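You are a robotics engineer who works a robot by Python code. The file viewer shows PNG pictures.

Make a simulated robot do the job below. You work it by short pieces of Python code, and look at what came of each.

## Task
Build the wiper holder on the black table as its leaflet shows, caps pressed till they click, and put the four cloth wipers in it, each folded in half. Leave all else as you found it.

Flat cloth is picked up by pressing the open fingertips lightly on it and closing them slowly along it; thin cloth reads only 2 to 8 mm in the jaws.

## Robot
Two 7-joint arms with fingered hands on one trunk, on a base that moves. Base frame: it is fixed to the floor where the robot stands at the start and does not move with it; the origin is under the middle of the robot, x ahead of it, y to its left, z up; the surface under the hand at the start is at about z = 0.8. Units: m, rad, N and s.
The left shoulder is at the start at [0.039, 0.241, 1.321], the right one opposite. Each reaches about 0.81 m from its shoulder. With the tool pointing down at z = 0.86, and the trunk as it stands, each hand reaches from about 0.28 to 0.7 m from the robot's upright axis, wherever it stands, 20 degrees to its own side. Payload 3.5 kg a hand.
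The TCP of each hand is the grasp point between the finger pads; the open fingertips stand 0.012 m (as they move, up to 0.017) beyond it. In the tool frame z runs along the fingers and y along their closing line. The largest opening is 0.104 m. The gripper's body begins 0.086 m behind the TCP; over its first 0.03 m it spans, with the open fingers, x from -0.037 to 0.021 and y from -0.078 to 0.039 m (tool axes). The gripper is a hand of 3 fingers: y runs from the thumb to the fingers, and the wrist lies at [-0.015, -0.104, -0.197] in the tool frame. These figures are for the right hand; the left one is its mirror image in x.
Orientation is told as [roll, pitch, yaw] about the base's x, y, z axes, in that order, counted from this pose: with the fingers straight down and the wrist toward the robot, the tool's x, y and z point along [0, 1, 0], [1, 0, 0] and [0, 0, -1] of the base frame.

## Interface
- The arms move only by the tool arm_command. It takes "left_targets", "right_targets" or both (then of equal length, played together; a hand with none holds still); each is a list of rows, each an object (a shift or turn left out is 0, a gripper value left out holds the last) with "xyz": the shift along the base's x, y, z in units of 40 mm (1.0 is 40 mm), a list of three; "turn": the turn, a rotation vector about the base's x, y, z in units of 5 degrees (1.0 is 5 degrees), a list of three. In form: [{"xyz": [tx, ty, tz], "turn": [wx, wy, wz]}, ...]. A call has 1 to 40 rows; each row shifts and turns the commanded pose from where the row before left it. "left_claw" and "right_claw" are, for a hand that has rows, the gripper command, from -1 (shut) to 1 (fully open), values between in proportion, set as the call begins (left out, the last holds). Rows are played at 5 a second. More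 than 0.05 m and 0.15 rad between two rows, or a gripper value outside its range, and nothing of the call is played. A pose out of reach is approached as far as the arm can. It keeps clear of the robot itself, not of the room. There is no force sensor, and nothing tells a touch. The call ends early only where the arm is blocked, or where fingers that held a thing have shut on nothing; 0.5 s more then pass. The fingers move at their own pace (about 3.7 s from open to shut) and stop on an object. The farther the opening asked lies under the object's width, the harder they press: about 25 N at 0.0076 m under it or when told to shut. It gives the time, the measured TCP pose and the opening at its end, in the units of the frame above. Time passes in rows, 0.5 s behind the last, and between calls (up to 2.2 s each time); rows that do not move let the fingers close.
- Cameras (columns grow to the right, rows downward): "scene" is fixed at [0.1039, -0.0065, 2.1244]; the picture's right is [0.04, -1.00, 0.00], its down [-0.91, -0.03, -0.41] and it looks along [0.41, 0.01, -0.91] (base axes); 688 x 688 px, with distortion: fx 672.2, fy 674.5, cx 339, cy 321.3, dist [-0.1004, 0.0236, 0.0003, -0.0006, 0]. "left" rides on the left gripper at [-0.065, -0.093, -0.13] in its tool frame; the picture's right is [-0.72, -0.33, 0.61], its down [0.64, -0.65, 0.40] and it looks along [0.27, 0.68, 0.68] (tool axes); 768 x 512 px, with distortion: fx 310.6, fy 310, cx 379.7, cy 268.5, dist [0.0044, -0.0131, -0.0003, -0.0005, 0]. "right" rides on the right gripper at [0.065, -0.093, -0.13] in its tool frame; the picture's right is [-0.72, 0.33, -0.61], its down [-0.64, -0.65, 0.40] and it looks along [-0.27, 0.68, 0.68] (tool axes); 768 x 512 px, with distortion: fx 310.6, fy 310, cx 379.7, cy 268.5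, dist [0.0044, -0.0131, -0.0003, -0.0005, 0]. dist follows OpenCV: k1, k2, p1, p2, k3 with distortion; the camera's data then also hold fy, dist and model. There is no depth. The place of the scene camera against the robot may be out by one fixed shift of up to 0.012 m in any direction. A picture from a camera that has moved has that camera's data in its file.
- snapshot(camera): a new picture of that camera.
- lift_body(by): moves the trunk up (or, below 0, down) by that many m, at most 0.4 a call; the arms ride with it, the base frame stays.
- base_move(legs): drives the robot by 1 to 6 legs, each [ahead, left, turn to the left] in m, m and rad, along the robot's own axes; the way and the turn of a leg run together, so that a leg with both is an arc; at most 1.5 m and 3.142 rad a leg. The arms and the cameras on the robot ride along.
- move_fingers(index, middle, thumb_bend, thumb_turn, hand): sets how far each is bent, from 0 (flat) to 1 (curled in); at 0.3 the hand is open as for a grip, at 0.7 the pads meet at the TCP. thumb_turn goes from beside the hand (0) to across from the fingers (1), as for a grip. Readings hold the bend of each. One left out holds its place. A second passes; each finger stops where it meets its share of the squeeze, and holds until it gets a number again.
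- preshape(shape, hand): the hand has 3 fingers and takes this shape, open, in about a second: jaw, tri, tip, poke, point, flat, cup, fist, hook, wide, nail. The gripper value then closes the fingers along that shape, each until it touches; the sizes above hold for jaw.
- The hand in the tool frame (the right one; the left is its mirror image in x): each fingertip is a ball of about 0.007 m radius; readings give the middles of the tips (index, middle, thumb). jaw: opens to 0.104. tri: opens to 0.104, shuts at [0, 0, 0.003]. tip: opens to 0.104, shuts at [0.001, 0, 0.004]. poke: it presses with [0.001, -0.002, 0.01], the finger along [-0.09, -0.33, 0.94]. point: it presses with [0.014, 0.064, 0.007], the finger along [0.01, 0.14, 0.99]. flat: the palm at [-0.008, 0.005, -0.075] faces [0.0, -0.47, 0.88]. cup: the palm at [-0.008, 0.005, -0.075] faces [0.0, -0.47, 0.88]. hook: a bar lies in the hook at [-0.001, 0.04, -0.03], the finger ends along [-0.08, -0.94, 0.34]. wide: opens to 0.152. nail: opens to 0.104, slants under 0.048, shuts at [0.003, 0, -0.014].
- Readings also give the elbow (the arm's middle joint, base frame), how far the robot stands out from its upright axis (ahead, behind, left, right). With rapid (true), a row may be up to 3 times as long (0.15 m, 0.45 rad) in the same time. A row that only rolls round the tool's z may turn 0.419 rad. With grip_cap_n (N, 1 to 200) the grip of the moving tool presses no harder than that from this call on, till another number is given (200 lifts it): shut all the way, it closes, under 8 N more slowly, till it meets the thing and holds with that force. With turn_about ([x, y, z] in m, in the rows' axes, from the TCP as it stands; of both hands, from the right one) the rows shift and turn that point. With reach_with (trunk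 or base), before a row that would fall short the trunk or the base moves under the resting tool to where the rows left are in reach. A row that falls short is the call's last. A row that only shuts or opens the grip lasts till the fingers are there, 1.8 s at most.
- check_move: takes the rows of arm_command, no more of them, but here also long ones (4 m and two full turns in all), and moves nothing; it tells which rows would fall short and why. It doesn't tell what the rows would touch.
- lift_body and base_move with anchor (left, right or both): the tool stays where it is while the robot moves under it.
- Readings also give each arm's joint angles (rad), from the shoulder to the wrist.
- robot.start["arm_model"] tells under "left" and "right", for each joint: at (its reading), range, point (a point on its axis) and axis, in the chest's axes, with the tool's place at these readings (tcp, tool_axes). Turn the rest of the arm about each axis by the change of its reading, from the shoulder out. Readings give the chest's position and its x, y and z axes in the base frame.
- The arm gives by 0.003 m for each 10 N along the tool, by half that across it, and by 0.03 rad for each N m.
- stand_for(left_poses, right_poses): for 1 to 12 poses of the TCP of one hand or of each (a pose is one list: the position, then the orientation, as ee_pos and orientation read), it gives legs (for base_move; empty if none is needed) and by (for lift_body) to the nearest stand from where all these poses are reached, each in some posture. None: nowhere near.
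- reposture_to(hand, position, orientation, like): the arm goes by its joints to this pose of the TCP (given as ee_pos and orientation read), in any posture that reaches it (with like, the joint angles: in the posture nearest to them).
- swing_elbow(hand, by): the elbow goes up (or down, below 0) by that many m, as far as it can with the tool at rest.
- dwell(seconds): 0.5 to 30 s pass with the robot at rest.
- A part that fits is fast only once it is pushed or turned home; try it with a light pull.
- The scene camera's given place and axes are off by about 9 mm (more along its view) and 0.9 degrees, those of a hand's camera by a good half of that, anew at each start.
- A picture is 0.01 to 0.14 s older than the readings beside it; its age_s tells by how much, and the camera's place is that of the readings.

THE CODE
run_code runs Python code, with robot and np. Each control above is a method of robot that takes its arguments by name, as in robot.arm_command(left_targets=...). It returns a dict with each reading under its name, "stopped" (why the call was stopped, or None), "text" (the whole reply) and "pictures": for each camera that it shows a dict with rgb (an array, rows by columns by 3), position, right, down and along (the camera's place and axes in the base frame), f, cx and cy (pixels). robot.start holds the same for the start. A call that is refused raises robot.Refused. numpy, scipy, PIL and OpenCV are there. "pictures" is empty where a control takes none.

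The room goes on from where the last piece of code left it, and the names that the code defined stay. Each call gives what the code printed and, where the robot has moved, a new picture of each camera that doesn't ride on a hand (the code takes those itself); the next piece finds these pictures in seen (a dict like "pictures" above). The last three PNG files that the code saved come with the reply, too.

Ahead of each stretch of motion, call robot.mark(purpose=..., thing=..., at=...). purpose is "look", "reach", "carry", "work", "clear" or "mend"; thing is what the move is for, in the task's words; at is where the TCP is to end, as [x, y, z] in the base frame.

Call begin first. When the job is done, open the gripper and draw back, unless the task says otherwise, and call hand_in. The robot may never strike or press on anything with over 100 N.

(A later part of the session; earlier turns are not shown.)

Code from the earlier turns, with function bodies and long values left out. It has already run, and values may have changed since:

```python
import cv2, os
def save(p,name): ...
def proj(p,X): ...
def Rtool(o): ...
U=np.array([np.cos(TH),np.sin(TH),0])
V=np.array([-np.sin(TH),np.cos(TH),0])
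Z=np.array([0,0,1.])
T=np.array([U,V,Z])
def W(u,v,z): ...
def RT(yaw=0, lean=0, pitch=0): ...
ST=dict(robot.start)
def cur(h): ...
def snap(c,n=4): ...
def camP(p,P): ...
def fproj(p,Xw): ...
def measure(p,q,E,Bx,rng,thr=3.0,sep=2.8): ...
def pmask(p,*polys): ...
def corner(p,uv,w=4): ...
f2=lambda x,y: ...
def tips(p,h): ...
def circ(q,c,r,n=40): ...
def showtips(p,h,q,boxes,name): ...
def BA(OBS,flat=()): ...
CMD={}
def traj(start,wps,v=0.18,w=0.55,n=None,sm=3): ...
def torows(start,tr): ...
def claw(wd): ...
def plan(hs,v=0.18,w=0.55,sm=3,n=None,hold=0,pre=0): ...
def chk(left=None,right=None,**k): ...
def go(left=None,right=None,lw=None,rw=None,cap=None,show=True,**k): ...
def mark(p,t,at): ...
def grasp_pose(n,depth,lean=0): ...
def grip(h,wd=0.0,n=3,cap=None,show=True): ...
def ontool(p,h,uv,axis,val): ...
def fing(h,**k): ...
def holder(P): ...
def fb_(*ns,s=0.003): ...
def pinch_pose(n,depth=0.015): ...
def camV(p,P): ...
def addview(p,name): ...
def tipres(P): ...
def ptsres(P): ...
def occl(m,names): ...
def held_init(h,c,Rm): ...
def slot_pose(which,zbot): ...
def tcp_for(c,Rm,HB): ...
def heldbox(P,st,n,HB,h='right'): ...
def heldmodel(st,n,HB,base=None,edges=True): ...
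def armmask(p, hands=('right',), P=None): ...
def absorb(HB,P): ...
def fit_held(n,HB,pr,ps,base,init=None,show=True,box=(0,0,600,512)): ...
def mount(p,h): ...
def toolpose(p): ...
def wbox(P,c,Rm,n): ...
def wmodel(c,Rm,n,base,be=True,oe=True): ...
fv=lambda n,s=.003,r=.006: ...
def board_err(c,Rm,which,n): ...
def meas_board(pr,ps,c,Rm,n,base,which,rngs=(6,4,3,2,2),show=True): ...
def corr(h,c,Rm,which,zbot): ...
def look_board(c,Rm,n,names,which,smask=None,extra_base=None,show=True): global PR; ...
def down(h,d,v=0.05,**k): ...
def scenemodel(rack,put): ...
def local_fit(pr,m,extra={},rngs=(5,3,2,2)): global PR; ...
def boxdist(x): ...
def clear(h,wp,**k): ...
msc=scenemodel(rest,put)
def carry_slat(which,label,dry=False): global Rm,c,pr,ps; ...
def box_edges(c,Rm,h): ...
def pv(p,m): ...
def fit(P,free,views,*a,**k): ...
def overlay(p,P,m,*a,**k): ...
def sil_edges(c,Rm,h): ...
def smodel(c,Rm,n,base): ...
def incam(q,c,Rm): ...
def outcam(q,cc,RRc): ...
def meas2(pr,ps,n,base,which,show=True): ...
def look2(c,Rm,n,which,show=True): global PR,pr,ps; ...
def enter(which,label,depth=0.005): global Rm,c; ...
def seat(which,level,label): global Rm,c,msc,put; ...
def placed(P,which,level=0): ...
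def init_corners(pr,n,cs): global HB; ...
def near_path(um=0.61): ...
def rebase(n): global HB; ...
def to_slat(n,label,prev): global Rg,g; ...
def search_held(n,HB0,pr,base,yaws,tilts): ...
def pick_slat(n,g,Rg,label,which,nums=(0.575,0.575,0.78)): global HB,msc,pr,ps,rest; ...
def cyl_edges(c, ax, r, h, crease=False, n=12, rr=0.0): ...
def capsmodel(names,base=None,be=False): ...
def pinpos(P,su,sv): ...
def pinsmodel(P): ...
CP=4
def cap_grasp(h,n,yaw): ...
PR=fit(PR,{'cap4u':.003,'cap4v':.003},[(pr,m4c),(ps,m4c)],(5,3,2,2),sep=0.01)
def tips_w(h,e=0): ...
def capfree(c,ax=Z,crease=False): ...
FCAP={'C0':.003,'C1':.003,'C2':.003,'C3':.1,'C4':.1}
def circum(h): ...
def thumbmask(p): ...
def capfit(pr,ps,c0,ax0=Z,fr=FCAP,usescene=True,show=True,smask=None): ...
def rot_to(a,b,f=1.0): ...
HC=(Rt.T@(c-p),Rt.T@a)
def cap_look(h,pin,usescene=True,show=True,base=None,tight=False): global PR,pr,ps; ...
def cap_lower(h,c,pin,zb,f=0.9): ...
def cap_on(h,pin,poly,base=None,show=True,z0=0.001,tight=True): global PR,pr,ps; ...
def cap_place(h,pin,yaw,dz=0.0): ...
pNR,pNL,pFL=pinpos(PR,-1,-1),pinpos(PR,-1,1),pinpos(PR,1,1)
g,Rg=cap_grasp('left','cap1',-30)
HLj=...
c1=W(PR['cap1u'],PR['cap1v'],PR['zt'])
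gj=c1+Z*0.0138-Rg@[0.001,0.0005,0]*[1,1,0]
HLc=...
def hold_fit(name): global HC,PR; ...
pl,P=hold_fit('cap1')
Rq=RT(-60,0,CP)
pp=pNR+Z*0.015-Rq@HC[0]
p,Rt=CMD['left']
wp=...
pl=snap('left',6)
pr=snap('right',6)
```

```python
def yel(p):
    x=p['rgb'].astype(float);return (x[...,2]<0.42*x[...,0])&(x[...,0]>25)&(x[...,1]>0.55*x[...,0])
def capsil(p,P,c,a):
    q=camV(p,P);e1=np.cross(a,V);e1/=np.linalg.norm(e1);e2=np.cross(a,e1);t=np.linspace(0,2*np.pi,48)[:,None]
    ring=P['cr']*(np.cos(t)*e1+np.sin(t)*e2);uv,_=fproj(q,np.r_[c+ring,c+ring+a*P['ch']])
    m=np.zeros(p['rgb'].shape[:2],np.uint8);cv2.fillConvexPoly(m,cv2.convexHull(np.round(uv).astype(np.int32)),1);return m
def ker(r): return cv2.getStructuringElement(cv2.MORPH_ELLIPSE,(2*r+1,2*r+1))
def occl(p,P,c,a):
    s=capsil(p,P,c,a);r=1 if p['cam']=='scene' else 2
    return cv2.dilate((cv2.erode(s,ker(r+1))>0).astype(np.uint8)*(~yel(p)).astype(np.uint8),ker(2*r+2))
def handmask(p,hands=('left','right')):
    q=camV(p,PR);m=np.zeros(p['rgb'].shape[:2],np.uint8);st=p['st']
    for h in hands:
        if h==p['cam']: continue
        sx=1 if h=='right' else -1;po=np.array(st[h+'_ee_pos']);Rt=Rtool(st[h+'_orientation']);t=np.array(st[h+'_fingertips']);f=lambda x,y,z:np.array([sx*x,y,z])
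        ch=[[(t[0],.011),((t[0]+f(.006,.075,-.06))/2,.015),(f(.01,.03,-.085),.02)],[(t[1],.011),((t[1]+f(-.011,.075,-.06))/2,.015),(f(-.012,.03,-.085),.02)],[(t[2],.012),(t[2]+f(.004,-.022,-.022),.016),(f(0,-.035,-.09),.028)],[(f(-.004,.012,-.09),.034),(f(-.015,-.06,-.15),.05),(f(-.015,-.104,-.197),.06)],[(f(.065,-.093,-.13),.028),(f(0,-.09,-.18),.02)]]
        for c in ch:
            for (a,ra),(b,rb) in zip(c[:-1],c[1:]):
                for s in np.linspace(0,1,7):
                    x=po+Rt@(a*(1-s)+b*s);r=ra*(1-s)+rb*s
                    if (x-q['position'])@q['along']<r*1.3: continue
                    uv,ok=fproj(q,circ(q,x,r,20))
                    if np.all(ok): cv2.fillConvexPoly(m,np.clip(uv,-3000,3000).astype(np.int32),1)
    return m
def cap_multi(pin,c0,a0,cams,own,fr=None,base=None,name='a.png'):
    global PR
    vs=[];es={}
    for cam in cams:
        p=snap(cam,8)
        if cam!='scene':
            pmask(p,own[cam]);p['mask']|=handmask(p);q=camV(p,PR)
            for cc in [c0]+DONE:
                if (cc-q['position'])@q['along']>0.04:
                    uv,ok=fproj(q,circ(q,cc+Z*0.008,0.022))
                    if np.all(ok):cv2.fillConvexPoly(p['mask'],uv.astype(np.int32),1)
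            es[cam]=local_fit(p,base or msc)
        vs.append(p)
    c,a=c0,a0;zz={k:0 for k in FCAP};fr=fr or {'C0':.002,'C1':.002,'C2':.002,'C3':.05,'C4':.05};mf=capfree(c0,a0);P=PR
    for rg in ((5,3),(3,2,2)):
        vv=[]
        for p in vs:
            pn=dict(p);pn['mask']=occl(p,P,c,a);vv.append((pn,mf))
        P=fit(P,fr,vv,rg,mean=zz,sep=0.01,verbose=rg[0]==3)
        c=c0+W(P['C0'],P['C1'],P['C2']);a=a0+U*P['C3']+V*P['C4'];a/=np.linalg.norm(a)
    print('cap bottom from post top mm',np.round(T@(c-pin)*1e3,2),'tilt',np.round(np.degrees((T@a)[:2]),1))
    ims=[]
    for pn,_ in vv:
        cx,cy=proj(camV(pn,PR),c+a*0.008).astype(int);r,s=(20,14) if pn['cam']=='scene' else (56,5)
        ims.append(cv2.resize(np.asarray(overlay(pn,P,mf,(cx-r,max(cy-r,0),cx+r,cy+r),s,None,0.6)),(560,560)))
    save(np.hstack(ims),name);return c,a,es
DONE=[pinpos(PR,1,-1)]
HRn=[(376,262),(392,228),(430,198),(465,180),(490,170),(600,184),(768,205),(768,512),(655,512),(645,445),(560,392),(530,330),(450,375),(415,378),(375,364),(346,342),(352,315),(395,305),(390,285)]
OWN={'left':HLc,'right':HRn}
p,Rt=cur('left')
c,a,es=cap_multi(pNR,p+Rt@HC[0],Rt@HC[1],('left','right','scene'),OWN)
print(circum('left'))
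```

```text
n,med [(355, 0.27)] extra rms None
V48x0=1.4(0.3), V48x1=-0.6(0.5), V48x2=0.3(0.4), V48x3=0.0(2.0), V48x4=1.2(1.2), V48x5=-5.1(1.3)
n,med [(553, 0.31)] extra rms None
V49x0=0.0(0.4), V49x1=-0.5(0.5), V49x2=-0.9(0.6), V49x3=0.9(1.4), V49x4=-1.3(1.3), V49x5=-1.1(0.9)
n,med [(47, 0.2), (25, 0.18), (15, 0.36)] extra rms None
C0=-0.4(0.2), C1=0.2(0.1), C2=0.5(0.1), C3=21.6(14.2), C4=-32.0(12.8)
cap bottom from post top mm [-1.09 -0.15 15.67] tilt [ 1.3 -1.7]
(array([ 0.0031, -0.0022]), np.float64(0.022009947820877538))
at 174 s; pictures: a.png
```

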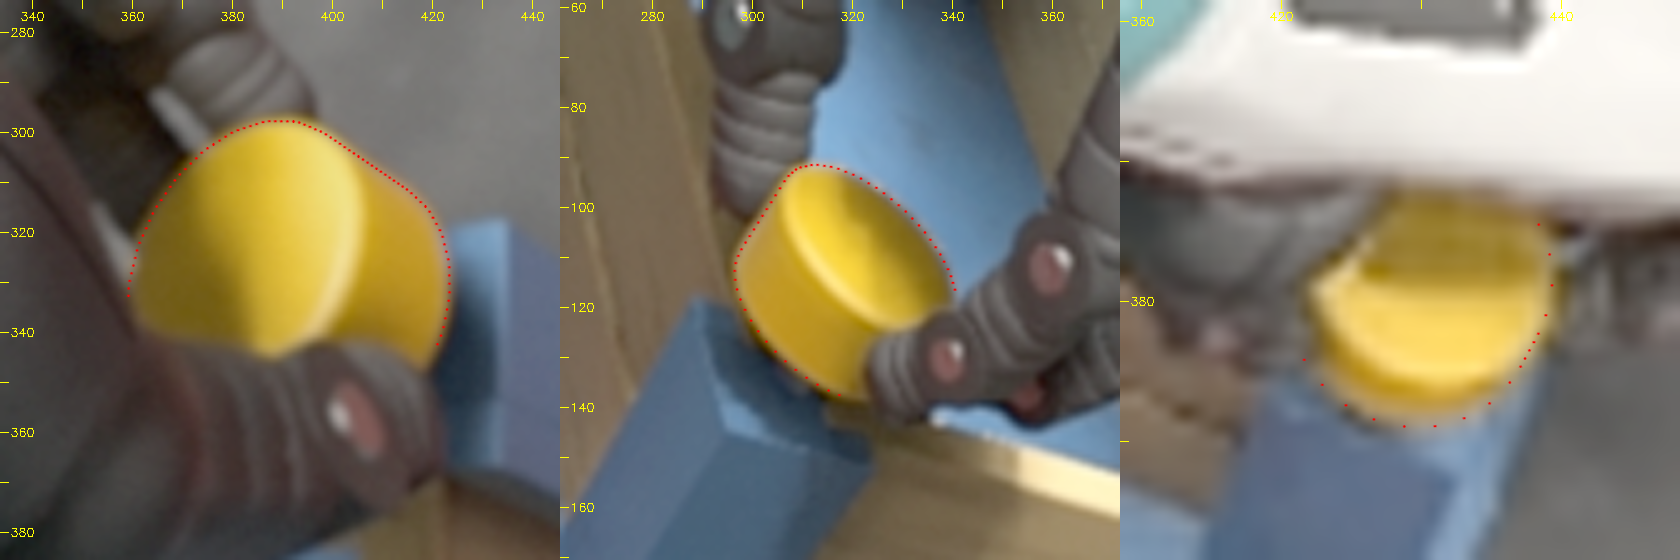

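```python
def cap_set(h,c,a,pin,zb=0.0016,f=0.7):
    p,Rt=CMD[h];pc,Rc=cur(h);dR=rot_to(a,Z,f);Rn=dR@Rt
    d=pin-c;d[2]+=zb
    pn=p+d+((c-pc)-dR@(c-pc))
    p1=pn+Z*0.0105
    mark('carry','cap',pn)
    go(**{h:[(p1,Rn,0.012),(pn,Rn,0.025)]},sm=2);print(ST[h+'_fingertips'])
    p2,R2=cur(h);return p2+R2@Rc.T@(c-pc),R2@Rc.T@a
c2,a2=cap_set('left',c,a,pNR)
c,a,es=cap_multi(pNR,c2,a2,('left','right','scene'),OWN)
```

```text
left t 175.1 n 5 uvz [0.553  0.0235 0.9031] err mm [-0.5 -0.3  0.6] rot err deg [ 0.16  0.11 -0.23] w 0.0254 el [0.45 0.39 0.98] q [ 1.25  0.   -1.11  1.7   0.77 -1.34  0.37]
[[-0.0069, 0.0174, 0.0041], [0.011, 0.0183, 0.004], [-0.0013, -0.0226, 0.0032]]
n,med [(300, 0.2)] extra rms None
V50x0=1.3(0.2), V50x1=-0.6(0.5), V50x2=0.1(0.4), V50x3=0.4(2.0), V50x4=2.7(1.2), V50x5=-4.8(1.4)
n,med [(490, 0.27)] extra rms None
V51x0=0.0(0.4), V51x1=0.1(0.7), V51x2=-0.7(0.7), V51x3=-1.1(1.7), V51x4=-0.8(1.6), V51x5=-1.3(1.2)
n,med [(48, 0.13), (24, 0.14), (14, 0.18)] extra rms None
C0=-0.4(0.2), C1=0.3(0.1), C2=-0.0(0.1), C3=15.1(13.8), C4=1.0(13.3)
cap bottom from post top mm [-0.24  0.27  2.05] tilt [ 1.3 -0.8]
at 175 s; pictures: scene, a.png
```

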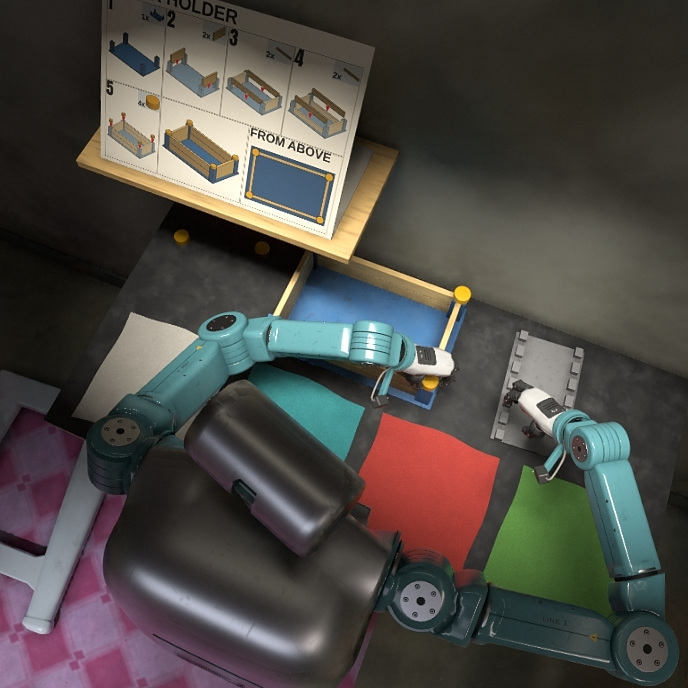

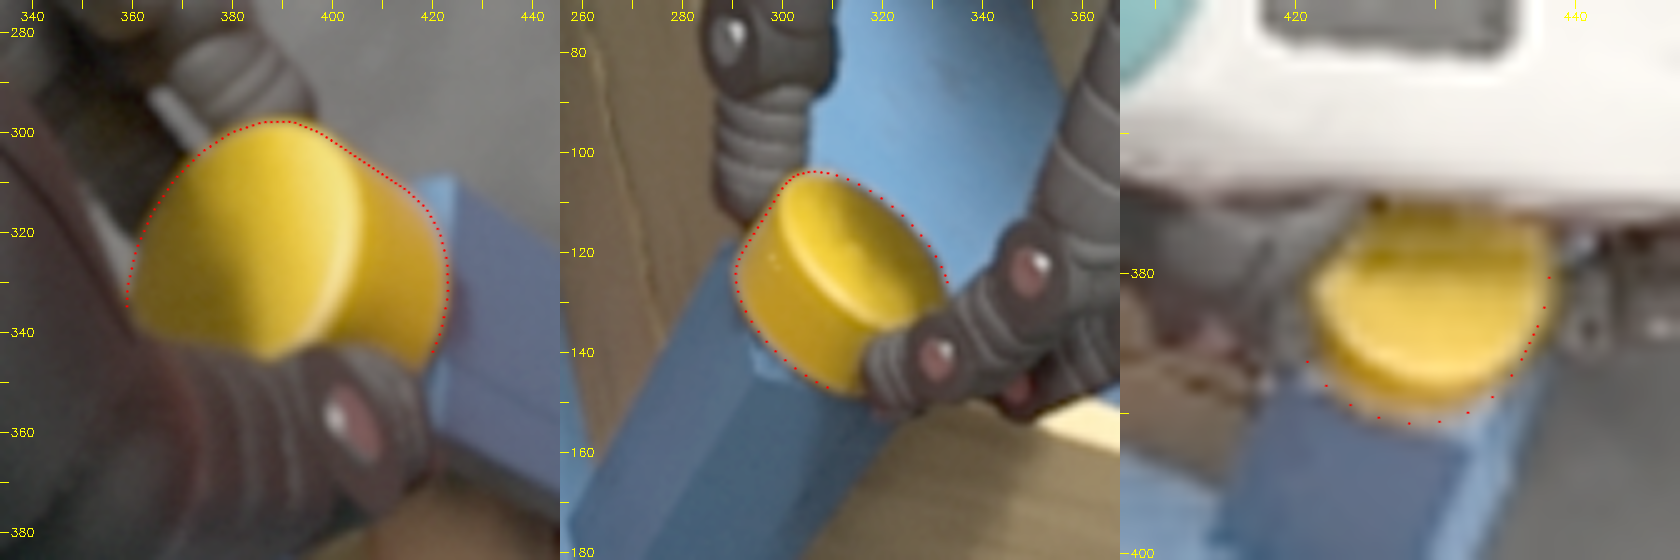

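```python
def cap_release(h,c,pin,R=None):
    p,Rt=CMD[h];Rn=Rt if R is None else R
    pc,Rc=cur(h);HCn=Rc.T@(c-pc)
    off=Rn@np.array([0.0017,0.002,0.0035])
    pa=p+(Rt@HCn)*[1,1,0]-off*[1,1,0]+(pin-c)*[1,1,0];pa[2]=p[2]+(pin[2]-c[2])+(Rt@HCn)[2]+0.0016+PR['ch']+0.007-off[2]
    mark('work','cap',pa)
    go(**{h:[(p+Z*0.014,Rt,0.06),(pa+Z*0.005,Rn,0.04)]},sm=2,pre=2,lw=0.042);print(ST[h+'_fingertips'])
    return pa,Rn
pgNR=CMD['left']
pa,Rn=cap_release('left',c,pNR)
print('contact at',T@pa)
go(left=[(pa,Rn,0.02),(pa-Z*0.011,Rn,0.018)],sm=2,pre=6,lw=0.0);print(ST['left_fingertips'],ST['left_bend'])
HLs=[(0,240),(120,215),(250,180),(295,188),(345,215),(380,255),(400,300),(404,330),(410,350),(400,375),(380,390),(335,402),(236,350),(230,440),(120,512),(0,512)]
c,a,es=cap_multi(pNR,pNR+Z*0.0008,Z,('left','right'),{'left':HLs,'right':HRn},fr={'C0':.0004,'C1':.0004,'C2':.002,'C3':.01,'C4':.01})
```

```text
left t 177.6 n 5 uvz [0.5523 0.0259 0.9202] err mm [-0.4  0.  -0.1] rot err deg [ 0.21  0.14 -0.23] w 0.0413 el [0.45 0.39 0.99] q [ 1.28 -0.   -1.09  1.71  0.79 -1.38  0.37]
[[-0.0062, 0.0277, 0.0039], [0.0111, 0.0277, 0.0031], [0.0, -0.0289, 0.0028]]
contact at [0.5527 0.0259 0.9153]
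left t 181.9 n 12 uvz [0.5509 0.0258 0.916 ] err mm [-1.8 -0.1 11.7] rot err deg [-0.24 -0.12 -0.35] w 0.0 el [0.45 0.39 0.98] q [ 1.27  0.   -1.09  1.71  0.78 -1.36  0.37]
[[-0.0088, -0.0013, 0.0022], [0.0109, 0.0007, 0.0017], [0.0015, -0.0042, -0.0003]] [0.72, 0.72, 0.69, 1.0]
n,med [(336, 0.21)] extra rms None
V52x0=0.7(0.3), V52x1=0.1(0.5), V52x2=0.3(0.4), V52x3=2.1(2.0), V52x4=3.1(1.3), V52x5=-3.1(1.7)
n,med [(592, 0.28)] extra rms None
V53x0=0.1(0.4), V53x1=0.2(0.6), V53x2=-0.3(0.7), V53x3=0.4(1.4), V53x4=0.2(1.6), V53x5=-1.1(1.1)
n,med [(23, 0.25), (26, 0.15)] extra rms None
C0=0.1(0.1), C1=-0.3(0.1), C2=-0.3(0.2), C3=-1.1(9.3), C4=-0.5(9.1)
cap bottom from post top mm [ 0.14 -0.31  0.46] tilt [-0.1 -0. ]
at 182 s; pictures: scene, a.png
```

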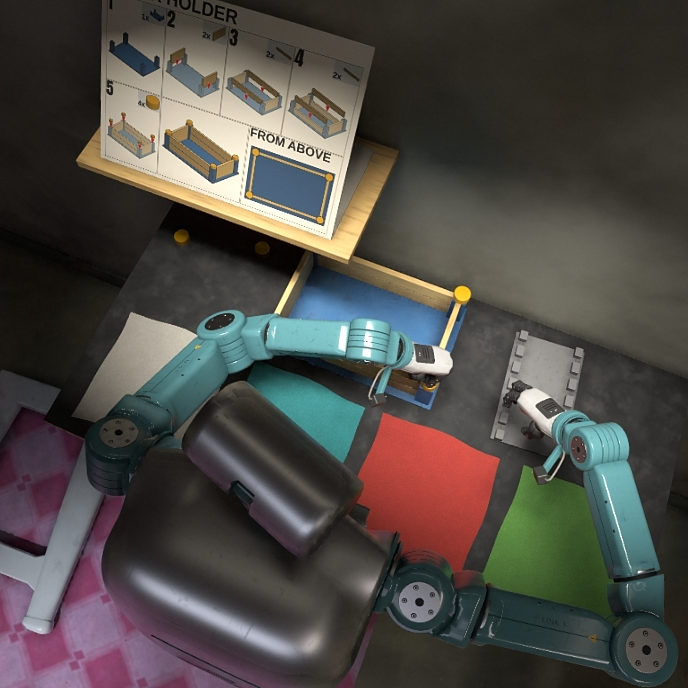

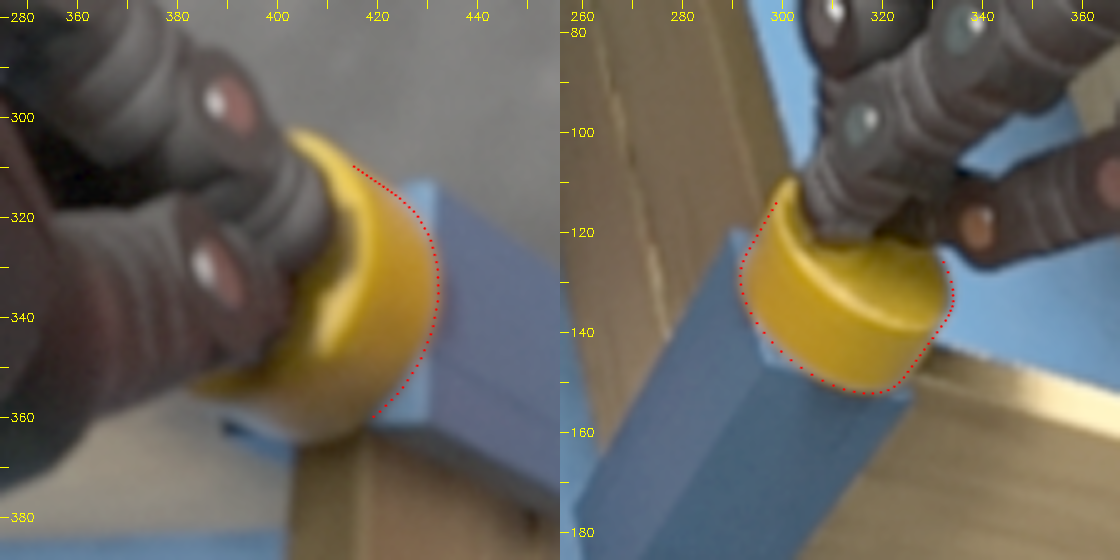

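```python
p,Rt=CMD['left']
go(left=[(p-Z*0.003,Rt,0.012)],sm=1);print(ST['left_fingertips'],ST['left_bend'])
FT={'C0':.0004,'C1':.0004,'C2':.002,'C3':.01,'C4':.01}
c,a,es=cap_multi(pNR,pNR+Z*0.0004,Z,('left','right'),{'left':HLs,'right':HRn},fr=FT)
```

```text
left t 182.8 n 2 uvz [0.5511 0.0254 0.9154] err mm [-1.6 -0.5 14.1] rot err deg [-0.68 -0.5  -0.05] w 0.0 el [0.45 0.39 0.98] q [ 1.26  0.   -1.09  1.72  0.77 -1.36  0.38]
[[-0.0072, -0.0009, 0.0019], [0.0112, 0.0028, 0.0032], [0.0018, -0.0009, -0.0006]] [0.72, 0.71, 0.72, 1.0]
n,med [(336, 0.23)] extra rms None
V54x0=0.6(0.3), V54x1=-1.2(0.5), V54x2=-0.2(0.4), V54x3=0.2(1.9), V54x4=2.6(1.2), V54x5=-4.9(1.5)
n,med [(594, 0.28)] extra rms None
V55x0=0.1(0.4), V55x1=-0.3(0.5), V55x2=-0.5(0.7), V55x3=0.6(1.3), V55x4=0.3(1.5), V55x5=-1.1(0.9)
n,med [(25, 0.27), (25, 0.21)] extra rms None
C0=0.3(0.1), C1=-0.6(0.1), C2=-0.0(0.2), C3=-0.9(9.3), C4=-6.8(9.2)
cap bottom from post top mm [ 0.25 -0.62  0.37] tilt [-0.1 -0.4]
at 183 s; pictures: scene, a.png
```

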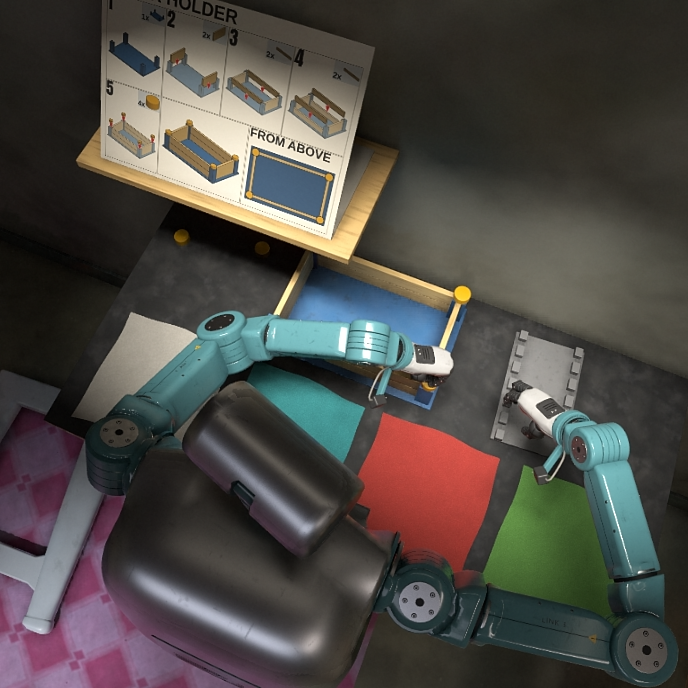

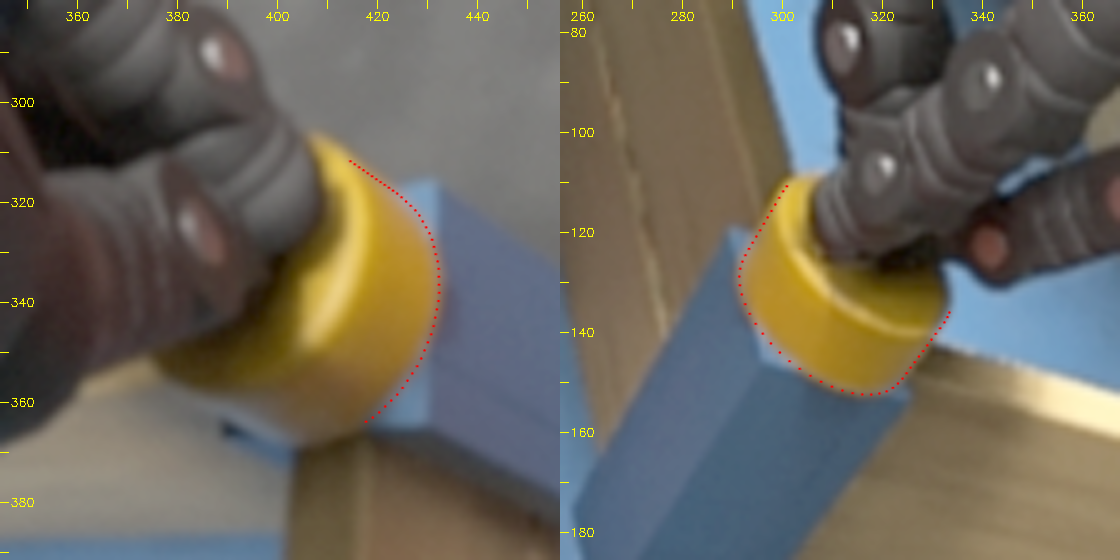

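```python
p,Rt=CMD['left']
pg,Rg2=pgNR;pg=pg-Z*0.0012
pa2=pg+Z*0.020
mark('work','cap',pa2)
go(left=[(p+Z*0.019,Rt,0.06),(pa2,Rg2,0.04)],sm=2,lw=0.043,hold=3);print(ST['left_fingertips'],ST['left_bend'])
c,a,es=cap_multi(pNR,pNR+Z*0.0004,Z,('left','right'),{'left':HLc,'right':HRn},fr=FT)
```

```text
left t 184.2 n 6 uvz [0.5534 0.0238 0.9217] err mm [-0.1  0.   0.4] rot err deg [ 0.02 -0.1   0.06] w 0.0439 el [0.45 0.39 0.99] q [ 1.28 -0.01 -1.08  1.7   0.79 -1.38  0.38]
[[-0.0066, 0.0291, 0.0037], [0.0111, 0.0282, 0.0048], [0.0007, -0.0304, 0.0018]] [0.54, 0.54, 0.52, 1.0]
n,med [(337, 0.3)] extra rms None
V56x0=1.3(0.3), V56x1=-0.6(0.5), V56x2=-0.6(0.4), V56x3=0.8(2.0), V56x4=2.4(1.3), V56x5=-4.0(1.9)
n,med [(528, 0.29)] extra rms None
V57x0=-0.0(0.4), V57x1=-0.4(0.5), V57x2=-0.8(0.7), V57x3=0.7(1.4), V57x4=-0.6(1.5), V57x5=-0.5(0.9)
n,med [(47, 0.12), (36, 0.12)] extra rms None
C0=-0.3(0.1), C1=-0.2(0.1), C2=-0.7(0.1), C3=-0.2(8.5), C4=0.7(8.2)
cap bottom from post top mm [-0.26 -0.2  -0.28] tilt [-0.  0.]
at 184 s; pictures: scene, a.png
```

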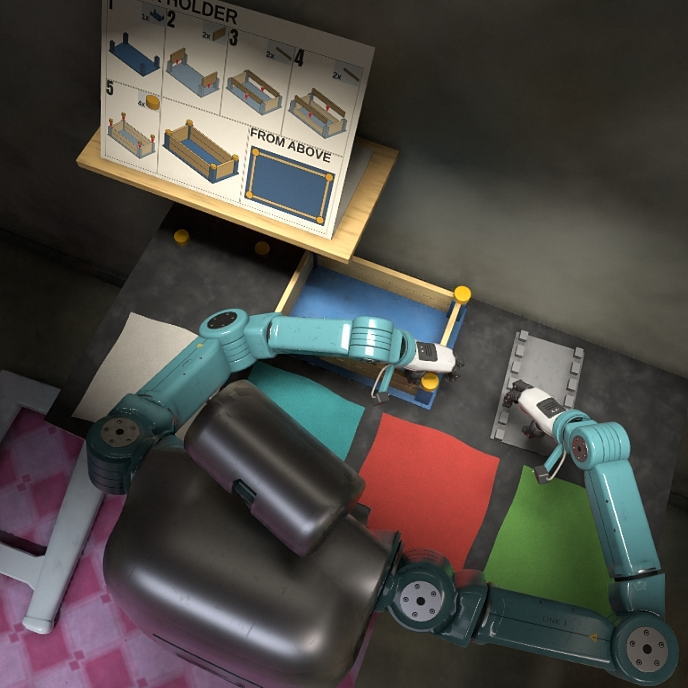

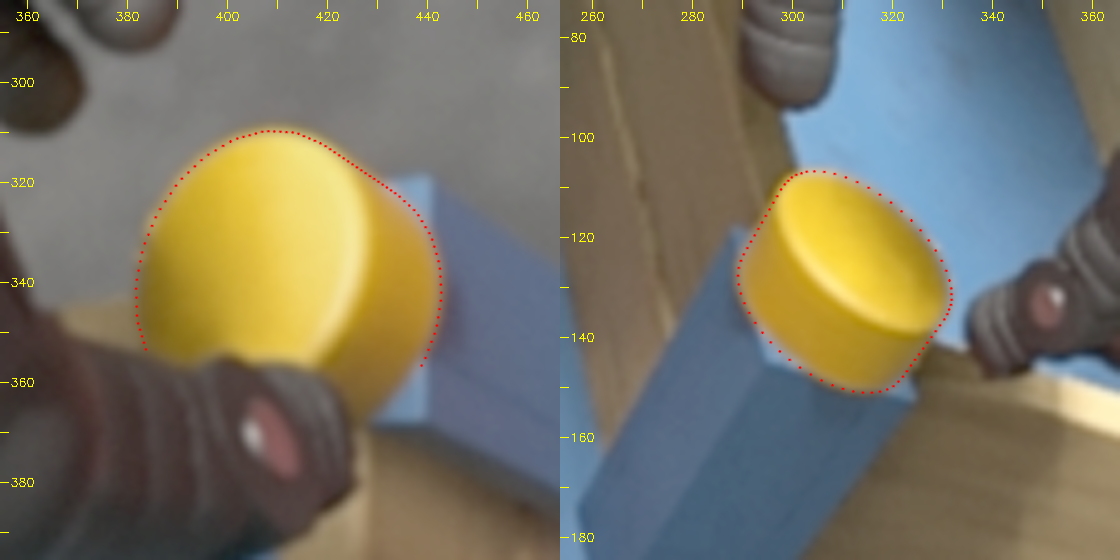

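```python
def cap_pull(h,pg,Rg):
    mark('work','cap',pg)
    go(**{h:[(pg,Rg)]},v=0.05,sm=2)
    grip(h,0.0,n=2,cap=15);z0=cur(h)[0][2];t0=np.array(ST[h+'_fingertips'])
    go(**{h:[(pg+Z*0.0025,Rg)]},v=0.015,sm=1)
    print('rose mm',(cur(h)[0][2]-z0)*1e3,'tips',np.array(ST[h+'_fingertips'])-t0)
cap_pull('left',pg,Rg2)
c,a,es=cap_multi(pNR,pNR+Z*0.0004,Z,('left','right'),{'left':HLc,'right':HRn},fr=FT)
```

```text
left t 185.3 n 4 uvz [0.5534 0.0238 0.9014] err mm [-0.1  0.   0.1] rot err deg [ 0.02 -0.1   0.06] w 0.0439 el [0.45 0.39 0.98] q [ 1.24  0.   -1.11  1.7   0.76 -1.34  0.37]
left t 187.2 w 0.0264 tips [[-0.0057, 0.0188, 0.0041], [0.0105, 0.0175, 0.0038], [-0.0007, -0.0227, 0.003]] uvz [0.5532 0.024  0.9011] None
left t 187.9 n 1 uvz [0.5532 0.0241 0.9015] err mm [-0.4  0.3 -2.3] rot err deg [-0.04 -0.    0.05] w 0.0264 el [0.45 0.39 0.98] q [ 1.24  0.   -1.11  1.7   0.76 -1.35  0.37]
rose mm 0.39999999999995595 tips [[0. 0. 0.]
 [0. 0. 0.]
 [0. 0. 0.]]
n,med [(300, 0.21)] extra rms None
V58x0=1.4(0.2), V58x1=-0.7(0.5), V58x2=-0.5(0.4), V58x3=0.5(2.0), V58x4=2.8(1.2), V58x5=-4.3(1.4)
n,med [(484, 0.28)] extra rms None
V59x0=-0.1(0.4), V59x1=0.2(0.7), V59x2=-1.0(0.7), V59x3=-1.3(1.7), V59x4=-0.8(1.7), V59x5=-1.4(1.2)
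n,med [(51, 0.17), (26, 0.2)] extra rms None
C0=-0.3(0.1), C1=-0.1(0.1), C2=-0.6(0.1), C3=-2.8(8.3), C4=1.8(8.1)
cap bottom from post top mm [-0.34 -0.14 -0.19] tilt [-0.2  0.1]
at 188 s; pictures: scene, a.png
```

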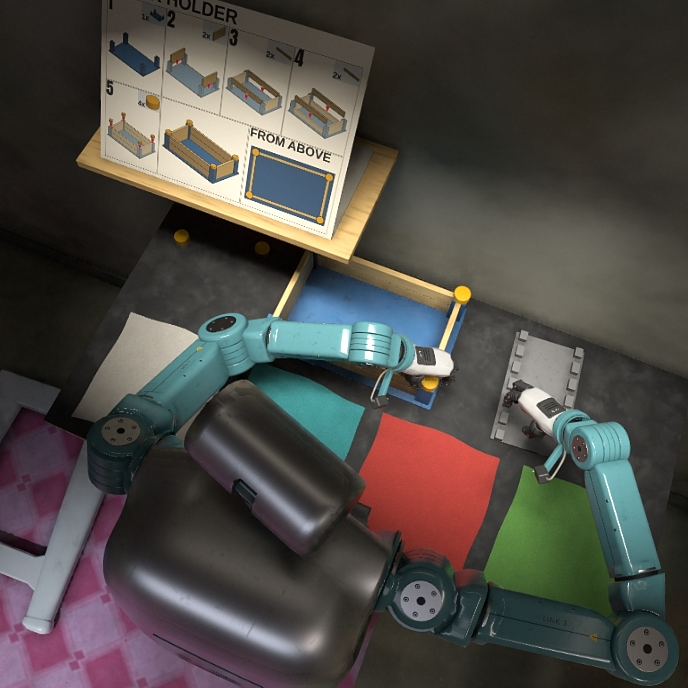

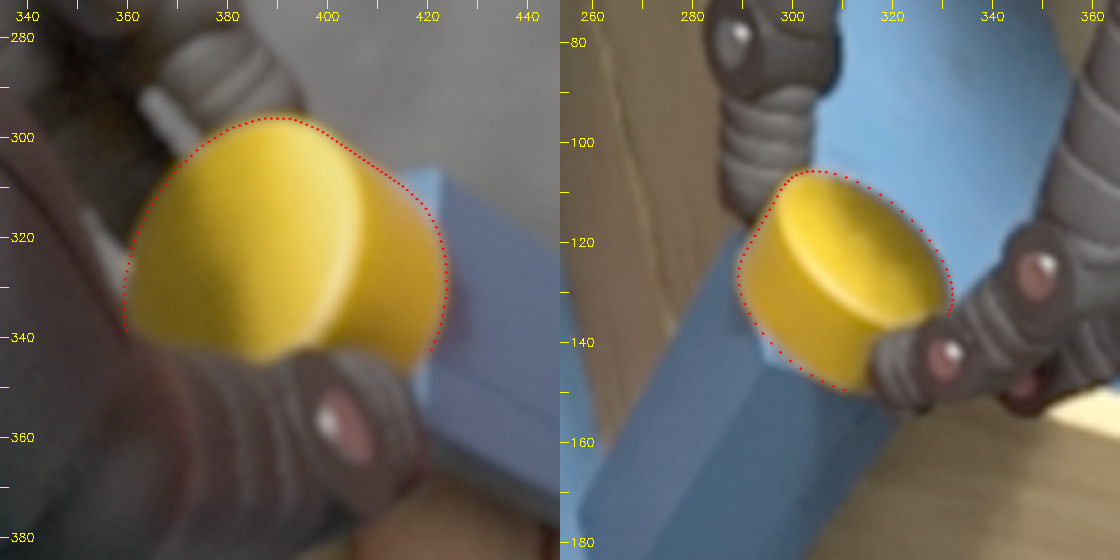

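```python
DONE.append(pNR)
def jaw_grasp(name,yaw):
    Rg=RT(yaw,0,CP);c1=W(PR[name+'u'],PR[name+'v'],PR['zt'])
    return c1+Z*0.0138-Rg@[0.0015,0.0005,0]*[1,1,0],Rg
g,Rg=jaw_grasp('cap3',-60)
p,Rt=CMD['left']
w1=[(p+Z*0.028,Rt,0.08),(W(0.545,0.15,0.94),RT(-58,0,CP)),(W(0.545,0.36,0.935),RT(-50,0,8)),(W(0.60,0.46,0.90),RT(-52,0,8)),(g+Z*0.04-U*0.02,Rg),(g+Z*0.022,Rg,0.08)]
clear('left',w1,v=0.2);chk(left=w1,v=0.2)
for yaw in (-60,-68):
    Rq=RT(yaw,0,CP);pp=pFL+Z*0.013-Rq@HC[0]
    w2=w1+[(g,Rg),(g+Z*0.03,Rg),(W(0.745,0.43,0.905),RT(yaw,0,8)),(pp+V*0.035+Z*0.001,RT(yaw,0,6)),(pp,Rq)]
    clear('left',w2,v=0.2);chk(left=w2,v=0.2)
```

```text
left shelf clearance 0.036 at 4 wall 0.032 ik 0.0001 wrist end [0.6885 0.5813 1.0248] q [ 1.21  0.64 -0.65  0.97  1.48 -1.31 -1.01]
20 rows; ['every row is in reach']
left shelf clearance 0.014 at 25 wall 0.014 ik 0.0001 wrist end [0.707  0.4642 1.104 ] q [ 1.37  0.47 -0.74  1.09  1.37 -1.34 -0.67]
26 rows; ['every row is in reach']
left shelf clearance 0.014 at 25 wall 0.014 ik 0.0001 wrist end [0.7226 0.4699 1.104 ] q [ 1.42  0.43 -0.73  0.95  1.43 -1.41 -0.87]
26 rows; ['every row is in reach']
at 188 s; pictures: scene
```

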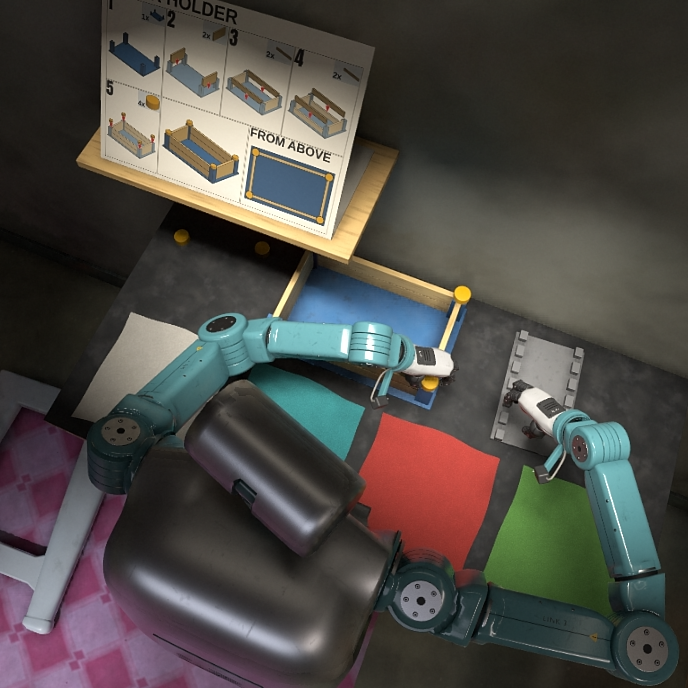

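```python
mark('reach','cap',g+Z*0.022)
go(left=w1,v=0.2,pre=2,lw=0.052)
print(ST['left_fingertips'])
pl=snap('left',8)
def cap_table(name,poly=None):
    global PR,pl
    pl=snap('left',8);pmask(pl,poly or HLj)
    P=fit(PR,{name+'u':.005,name+'v':.005},[(pl,capsmodel([name]))],(8,4,3,2))
    print('moved mm',(P[name+'u']-PR[name+'u'])*1e3,(P[name+'v']-PR[name+'v'])*1e3)
    PR[name+'u'],PR[name+'v']=P[name+'u'],P[name+'v']
    overlay(pl,PR,capsmodel([name],msc,True),(200,0,768,512),2,'a.png',0.5)
cap_table('cap3')
```

```text
left t 193.7 n 22 uvz [0.7343 0.4714 0.8358] err mm [ 0.  -0.1  0.4] rot err deg [-0.1  -0.19 -0.13] w 0.0518 el [0.41 0.58 1.  ] q [ 1.21  0.64 -0.65  0.97  1.48 -1.32 -1.01]
[[-0.0066, 0.0333, 0.0039], [0.0112, 0.0332, 0.0035], [0.0005, -0.0338, 0.003]]
n,med [(10, 0.07)] extra rms None
cap3u=736.2(1.0), cap3v=470.8(0.7)
moved mm 0.3828793311059231 -1.006227958752548
at 194 s; pictures: scene, a.png
```

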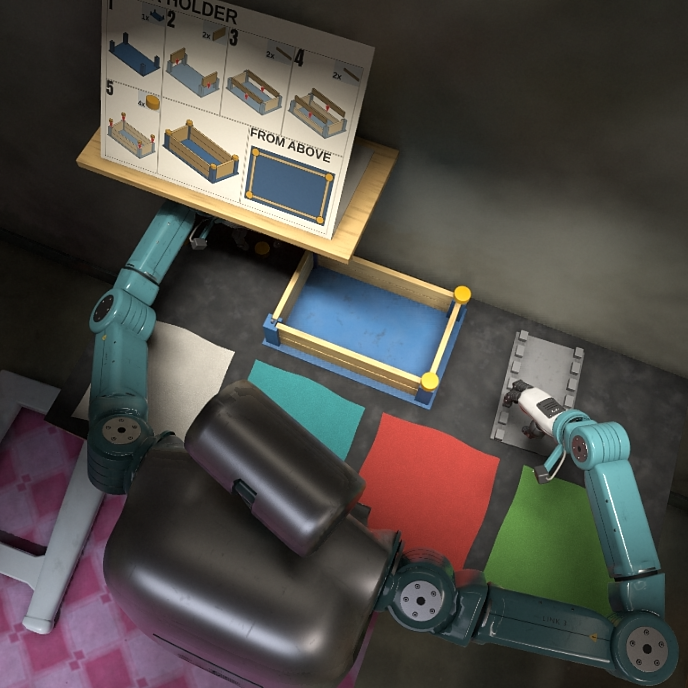

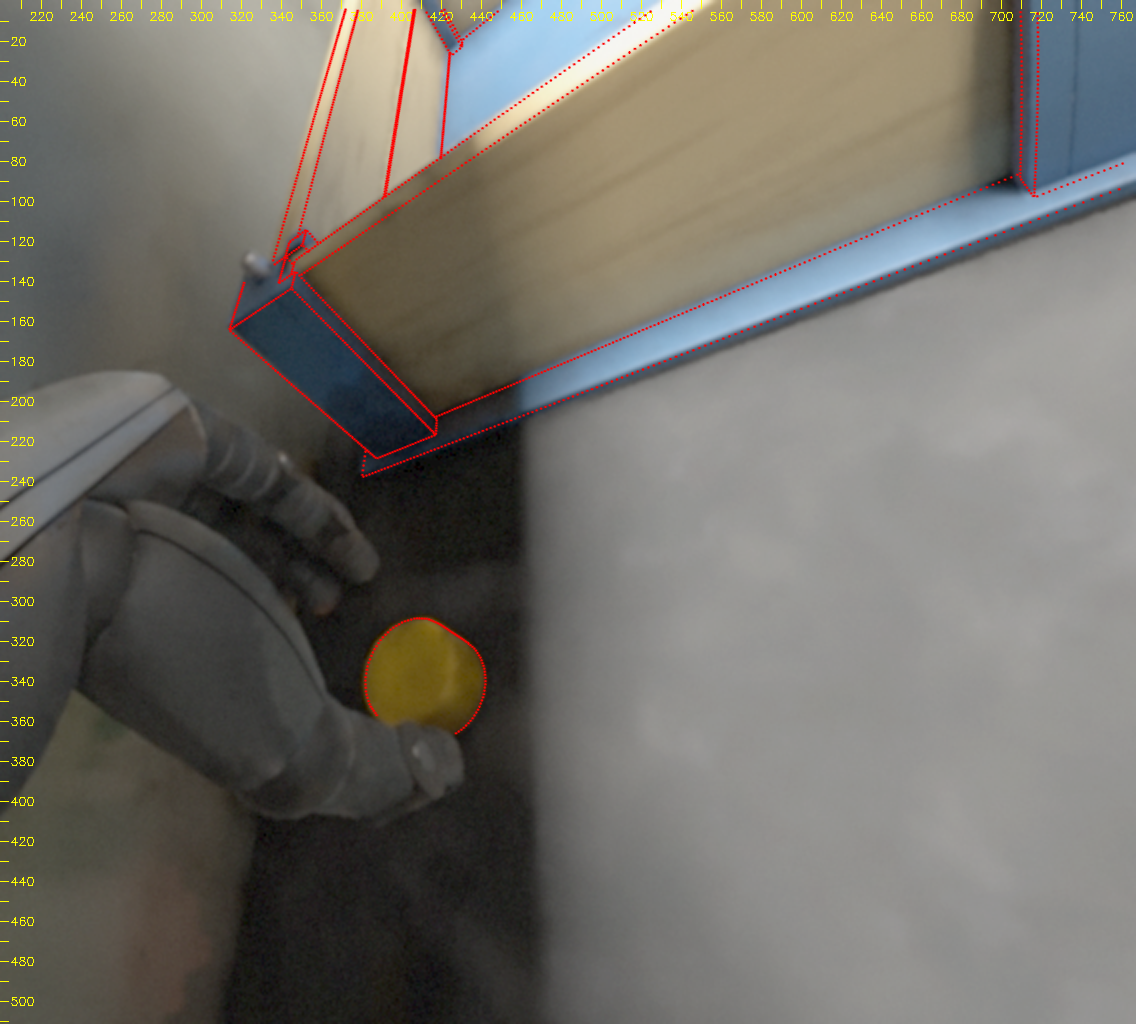

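```python
g,Rg=jaw_grasp('cap3',-60)
mark('reach','cap',g)
go(left=[(g,Rg)],v=0.05,sm=2,lw=0.046)
grip('left',0.0,n=2,cap=15)
pl,P=hold_fit('cap3')
Rq=RT(-66,0,CP);pp=pFL+Z*0.013-Rq@HC[0]-U*0.001
w2=[(g+Z*0.03,Rg,0.1),(W(0.738,0.455,0.905),RT(-63,0,CP)),(W(0.745,0.425,pp[2]),Rq,0.12),(pp,Rq,0.08)]
clear('left',w2)
if abs(HC[0][0]-0.002)<0.003 and abs(HC[0][1])<0.003 and 0.023<ST['left_gripper_width']<0.03:
    mark('carry','cap',pp)
    go(left=w2);print(ST['left_fingertips'])
    p,Rt=cur('left')
    c,a,es=cap_multi(pFL,p+Rt@HC[0],Rt@HC[1],('left','right'),OWN,fr={'C0':.001,'C1':.001,'C2':.001,'C3':.03,'C4':.03})
    pl=snap('left',6);overlay(pl,PR,msc,(0,0,768,512),2,'b.png',0.5)
```

```text
left t 194.8 n 4 uvz [0.7347 0.4704 0.8141] err mm [ 0.  -0.1  0.7] rot err deg [-0.1  -0.19 -0.07] w 0.0455 el [0.41 0.58 0.99] q [ 1.18  0.62 -0.65  0.93  1.48 -1.28 -1.05]
left t 196.7 w 0.0251 tips [[-0.0061, 0.0181, 0.0036], [0.0108, 0.0185, 0.002], [-0.0001, -0.0231, 0.0029]] uvz [0.7344 0.4705 0.8136] None
n,med [(18, 0.24)] extra rms None
cap3u=735.4(0.2), cap3v=471.8(0.2)
HC (array([ 0.0015, -0.0016,  0.014 ]), array([ 0.002 ,  0.0719, -0.9974])) (array([ 0.0028, -0.0016]), np.float64(0.021660392462124825))
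left shelf clearance 0.014 at 10 wall 0.014 ik 0.0001 wrist end [0.7188 0.4683 1.1038] q [ 1.4   0.44 -0.73  0.98  1.41 -1.4  -0.82]
left t 199.4 n 12 uvz [0.7526 0.3543 0.9141] err mm [-0.3 -0.  -0.2] rot err deg [-0.06  0.1  -0.04] w 0.0244 el [0.45 0.52 1.04] q [ 1.4   0.44 -0.73  0.98  1.42 -1.4  -0.83]
[[-0.0061, 0.0181, 0.0036], [0.0102, 0.0174, 0.004], [-0.0001, -0.0231, 0.0029]]
n,med [(951, 0.41)] extra rms None
V60x0=1.4(0.4), V60x1=1.0(0.2), V60x2=0.6(0.3), V60x3=3.0(1.0), V60x4=-0.7(1.6), V60x5=-0.4(0.7)
n,med [(743, 0.3)] extra rms None
V61x0=0.2(0.4), V61x1=-0.5(0.4), V61x2=-0.5(0.6), V61x3=0.8(1.2), V61x4=0.6(1.4), V61x5=-0.4(0.7)
n,med [(8, 0.41), (0, None)] extra rms None
C0=0.4(0.7), C1=0.5(0.8), C2=0.3(0.8), C3=-2.2(26.6), C4=6.0(29.2)
cap bottom from post top mm [-0.93  0.51 13.01] tilt [0.1 0.3]
at 199 s; pictures: scene, a.png, b.png
```

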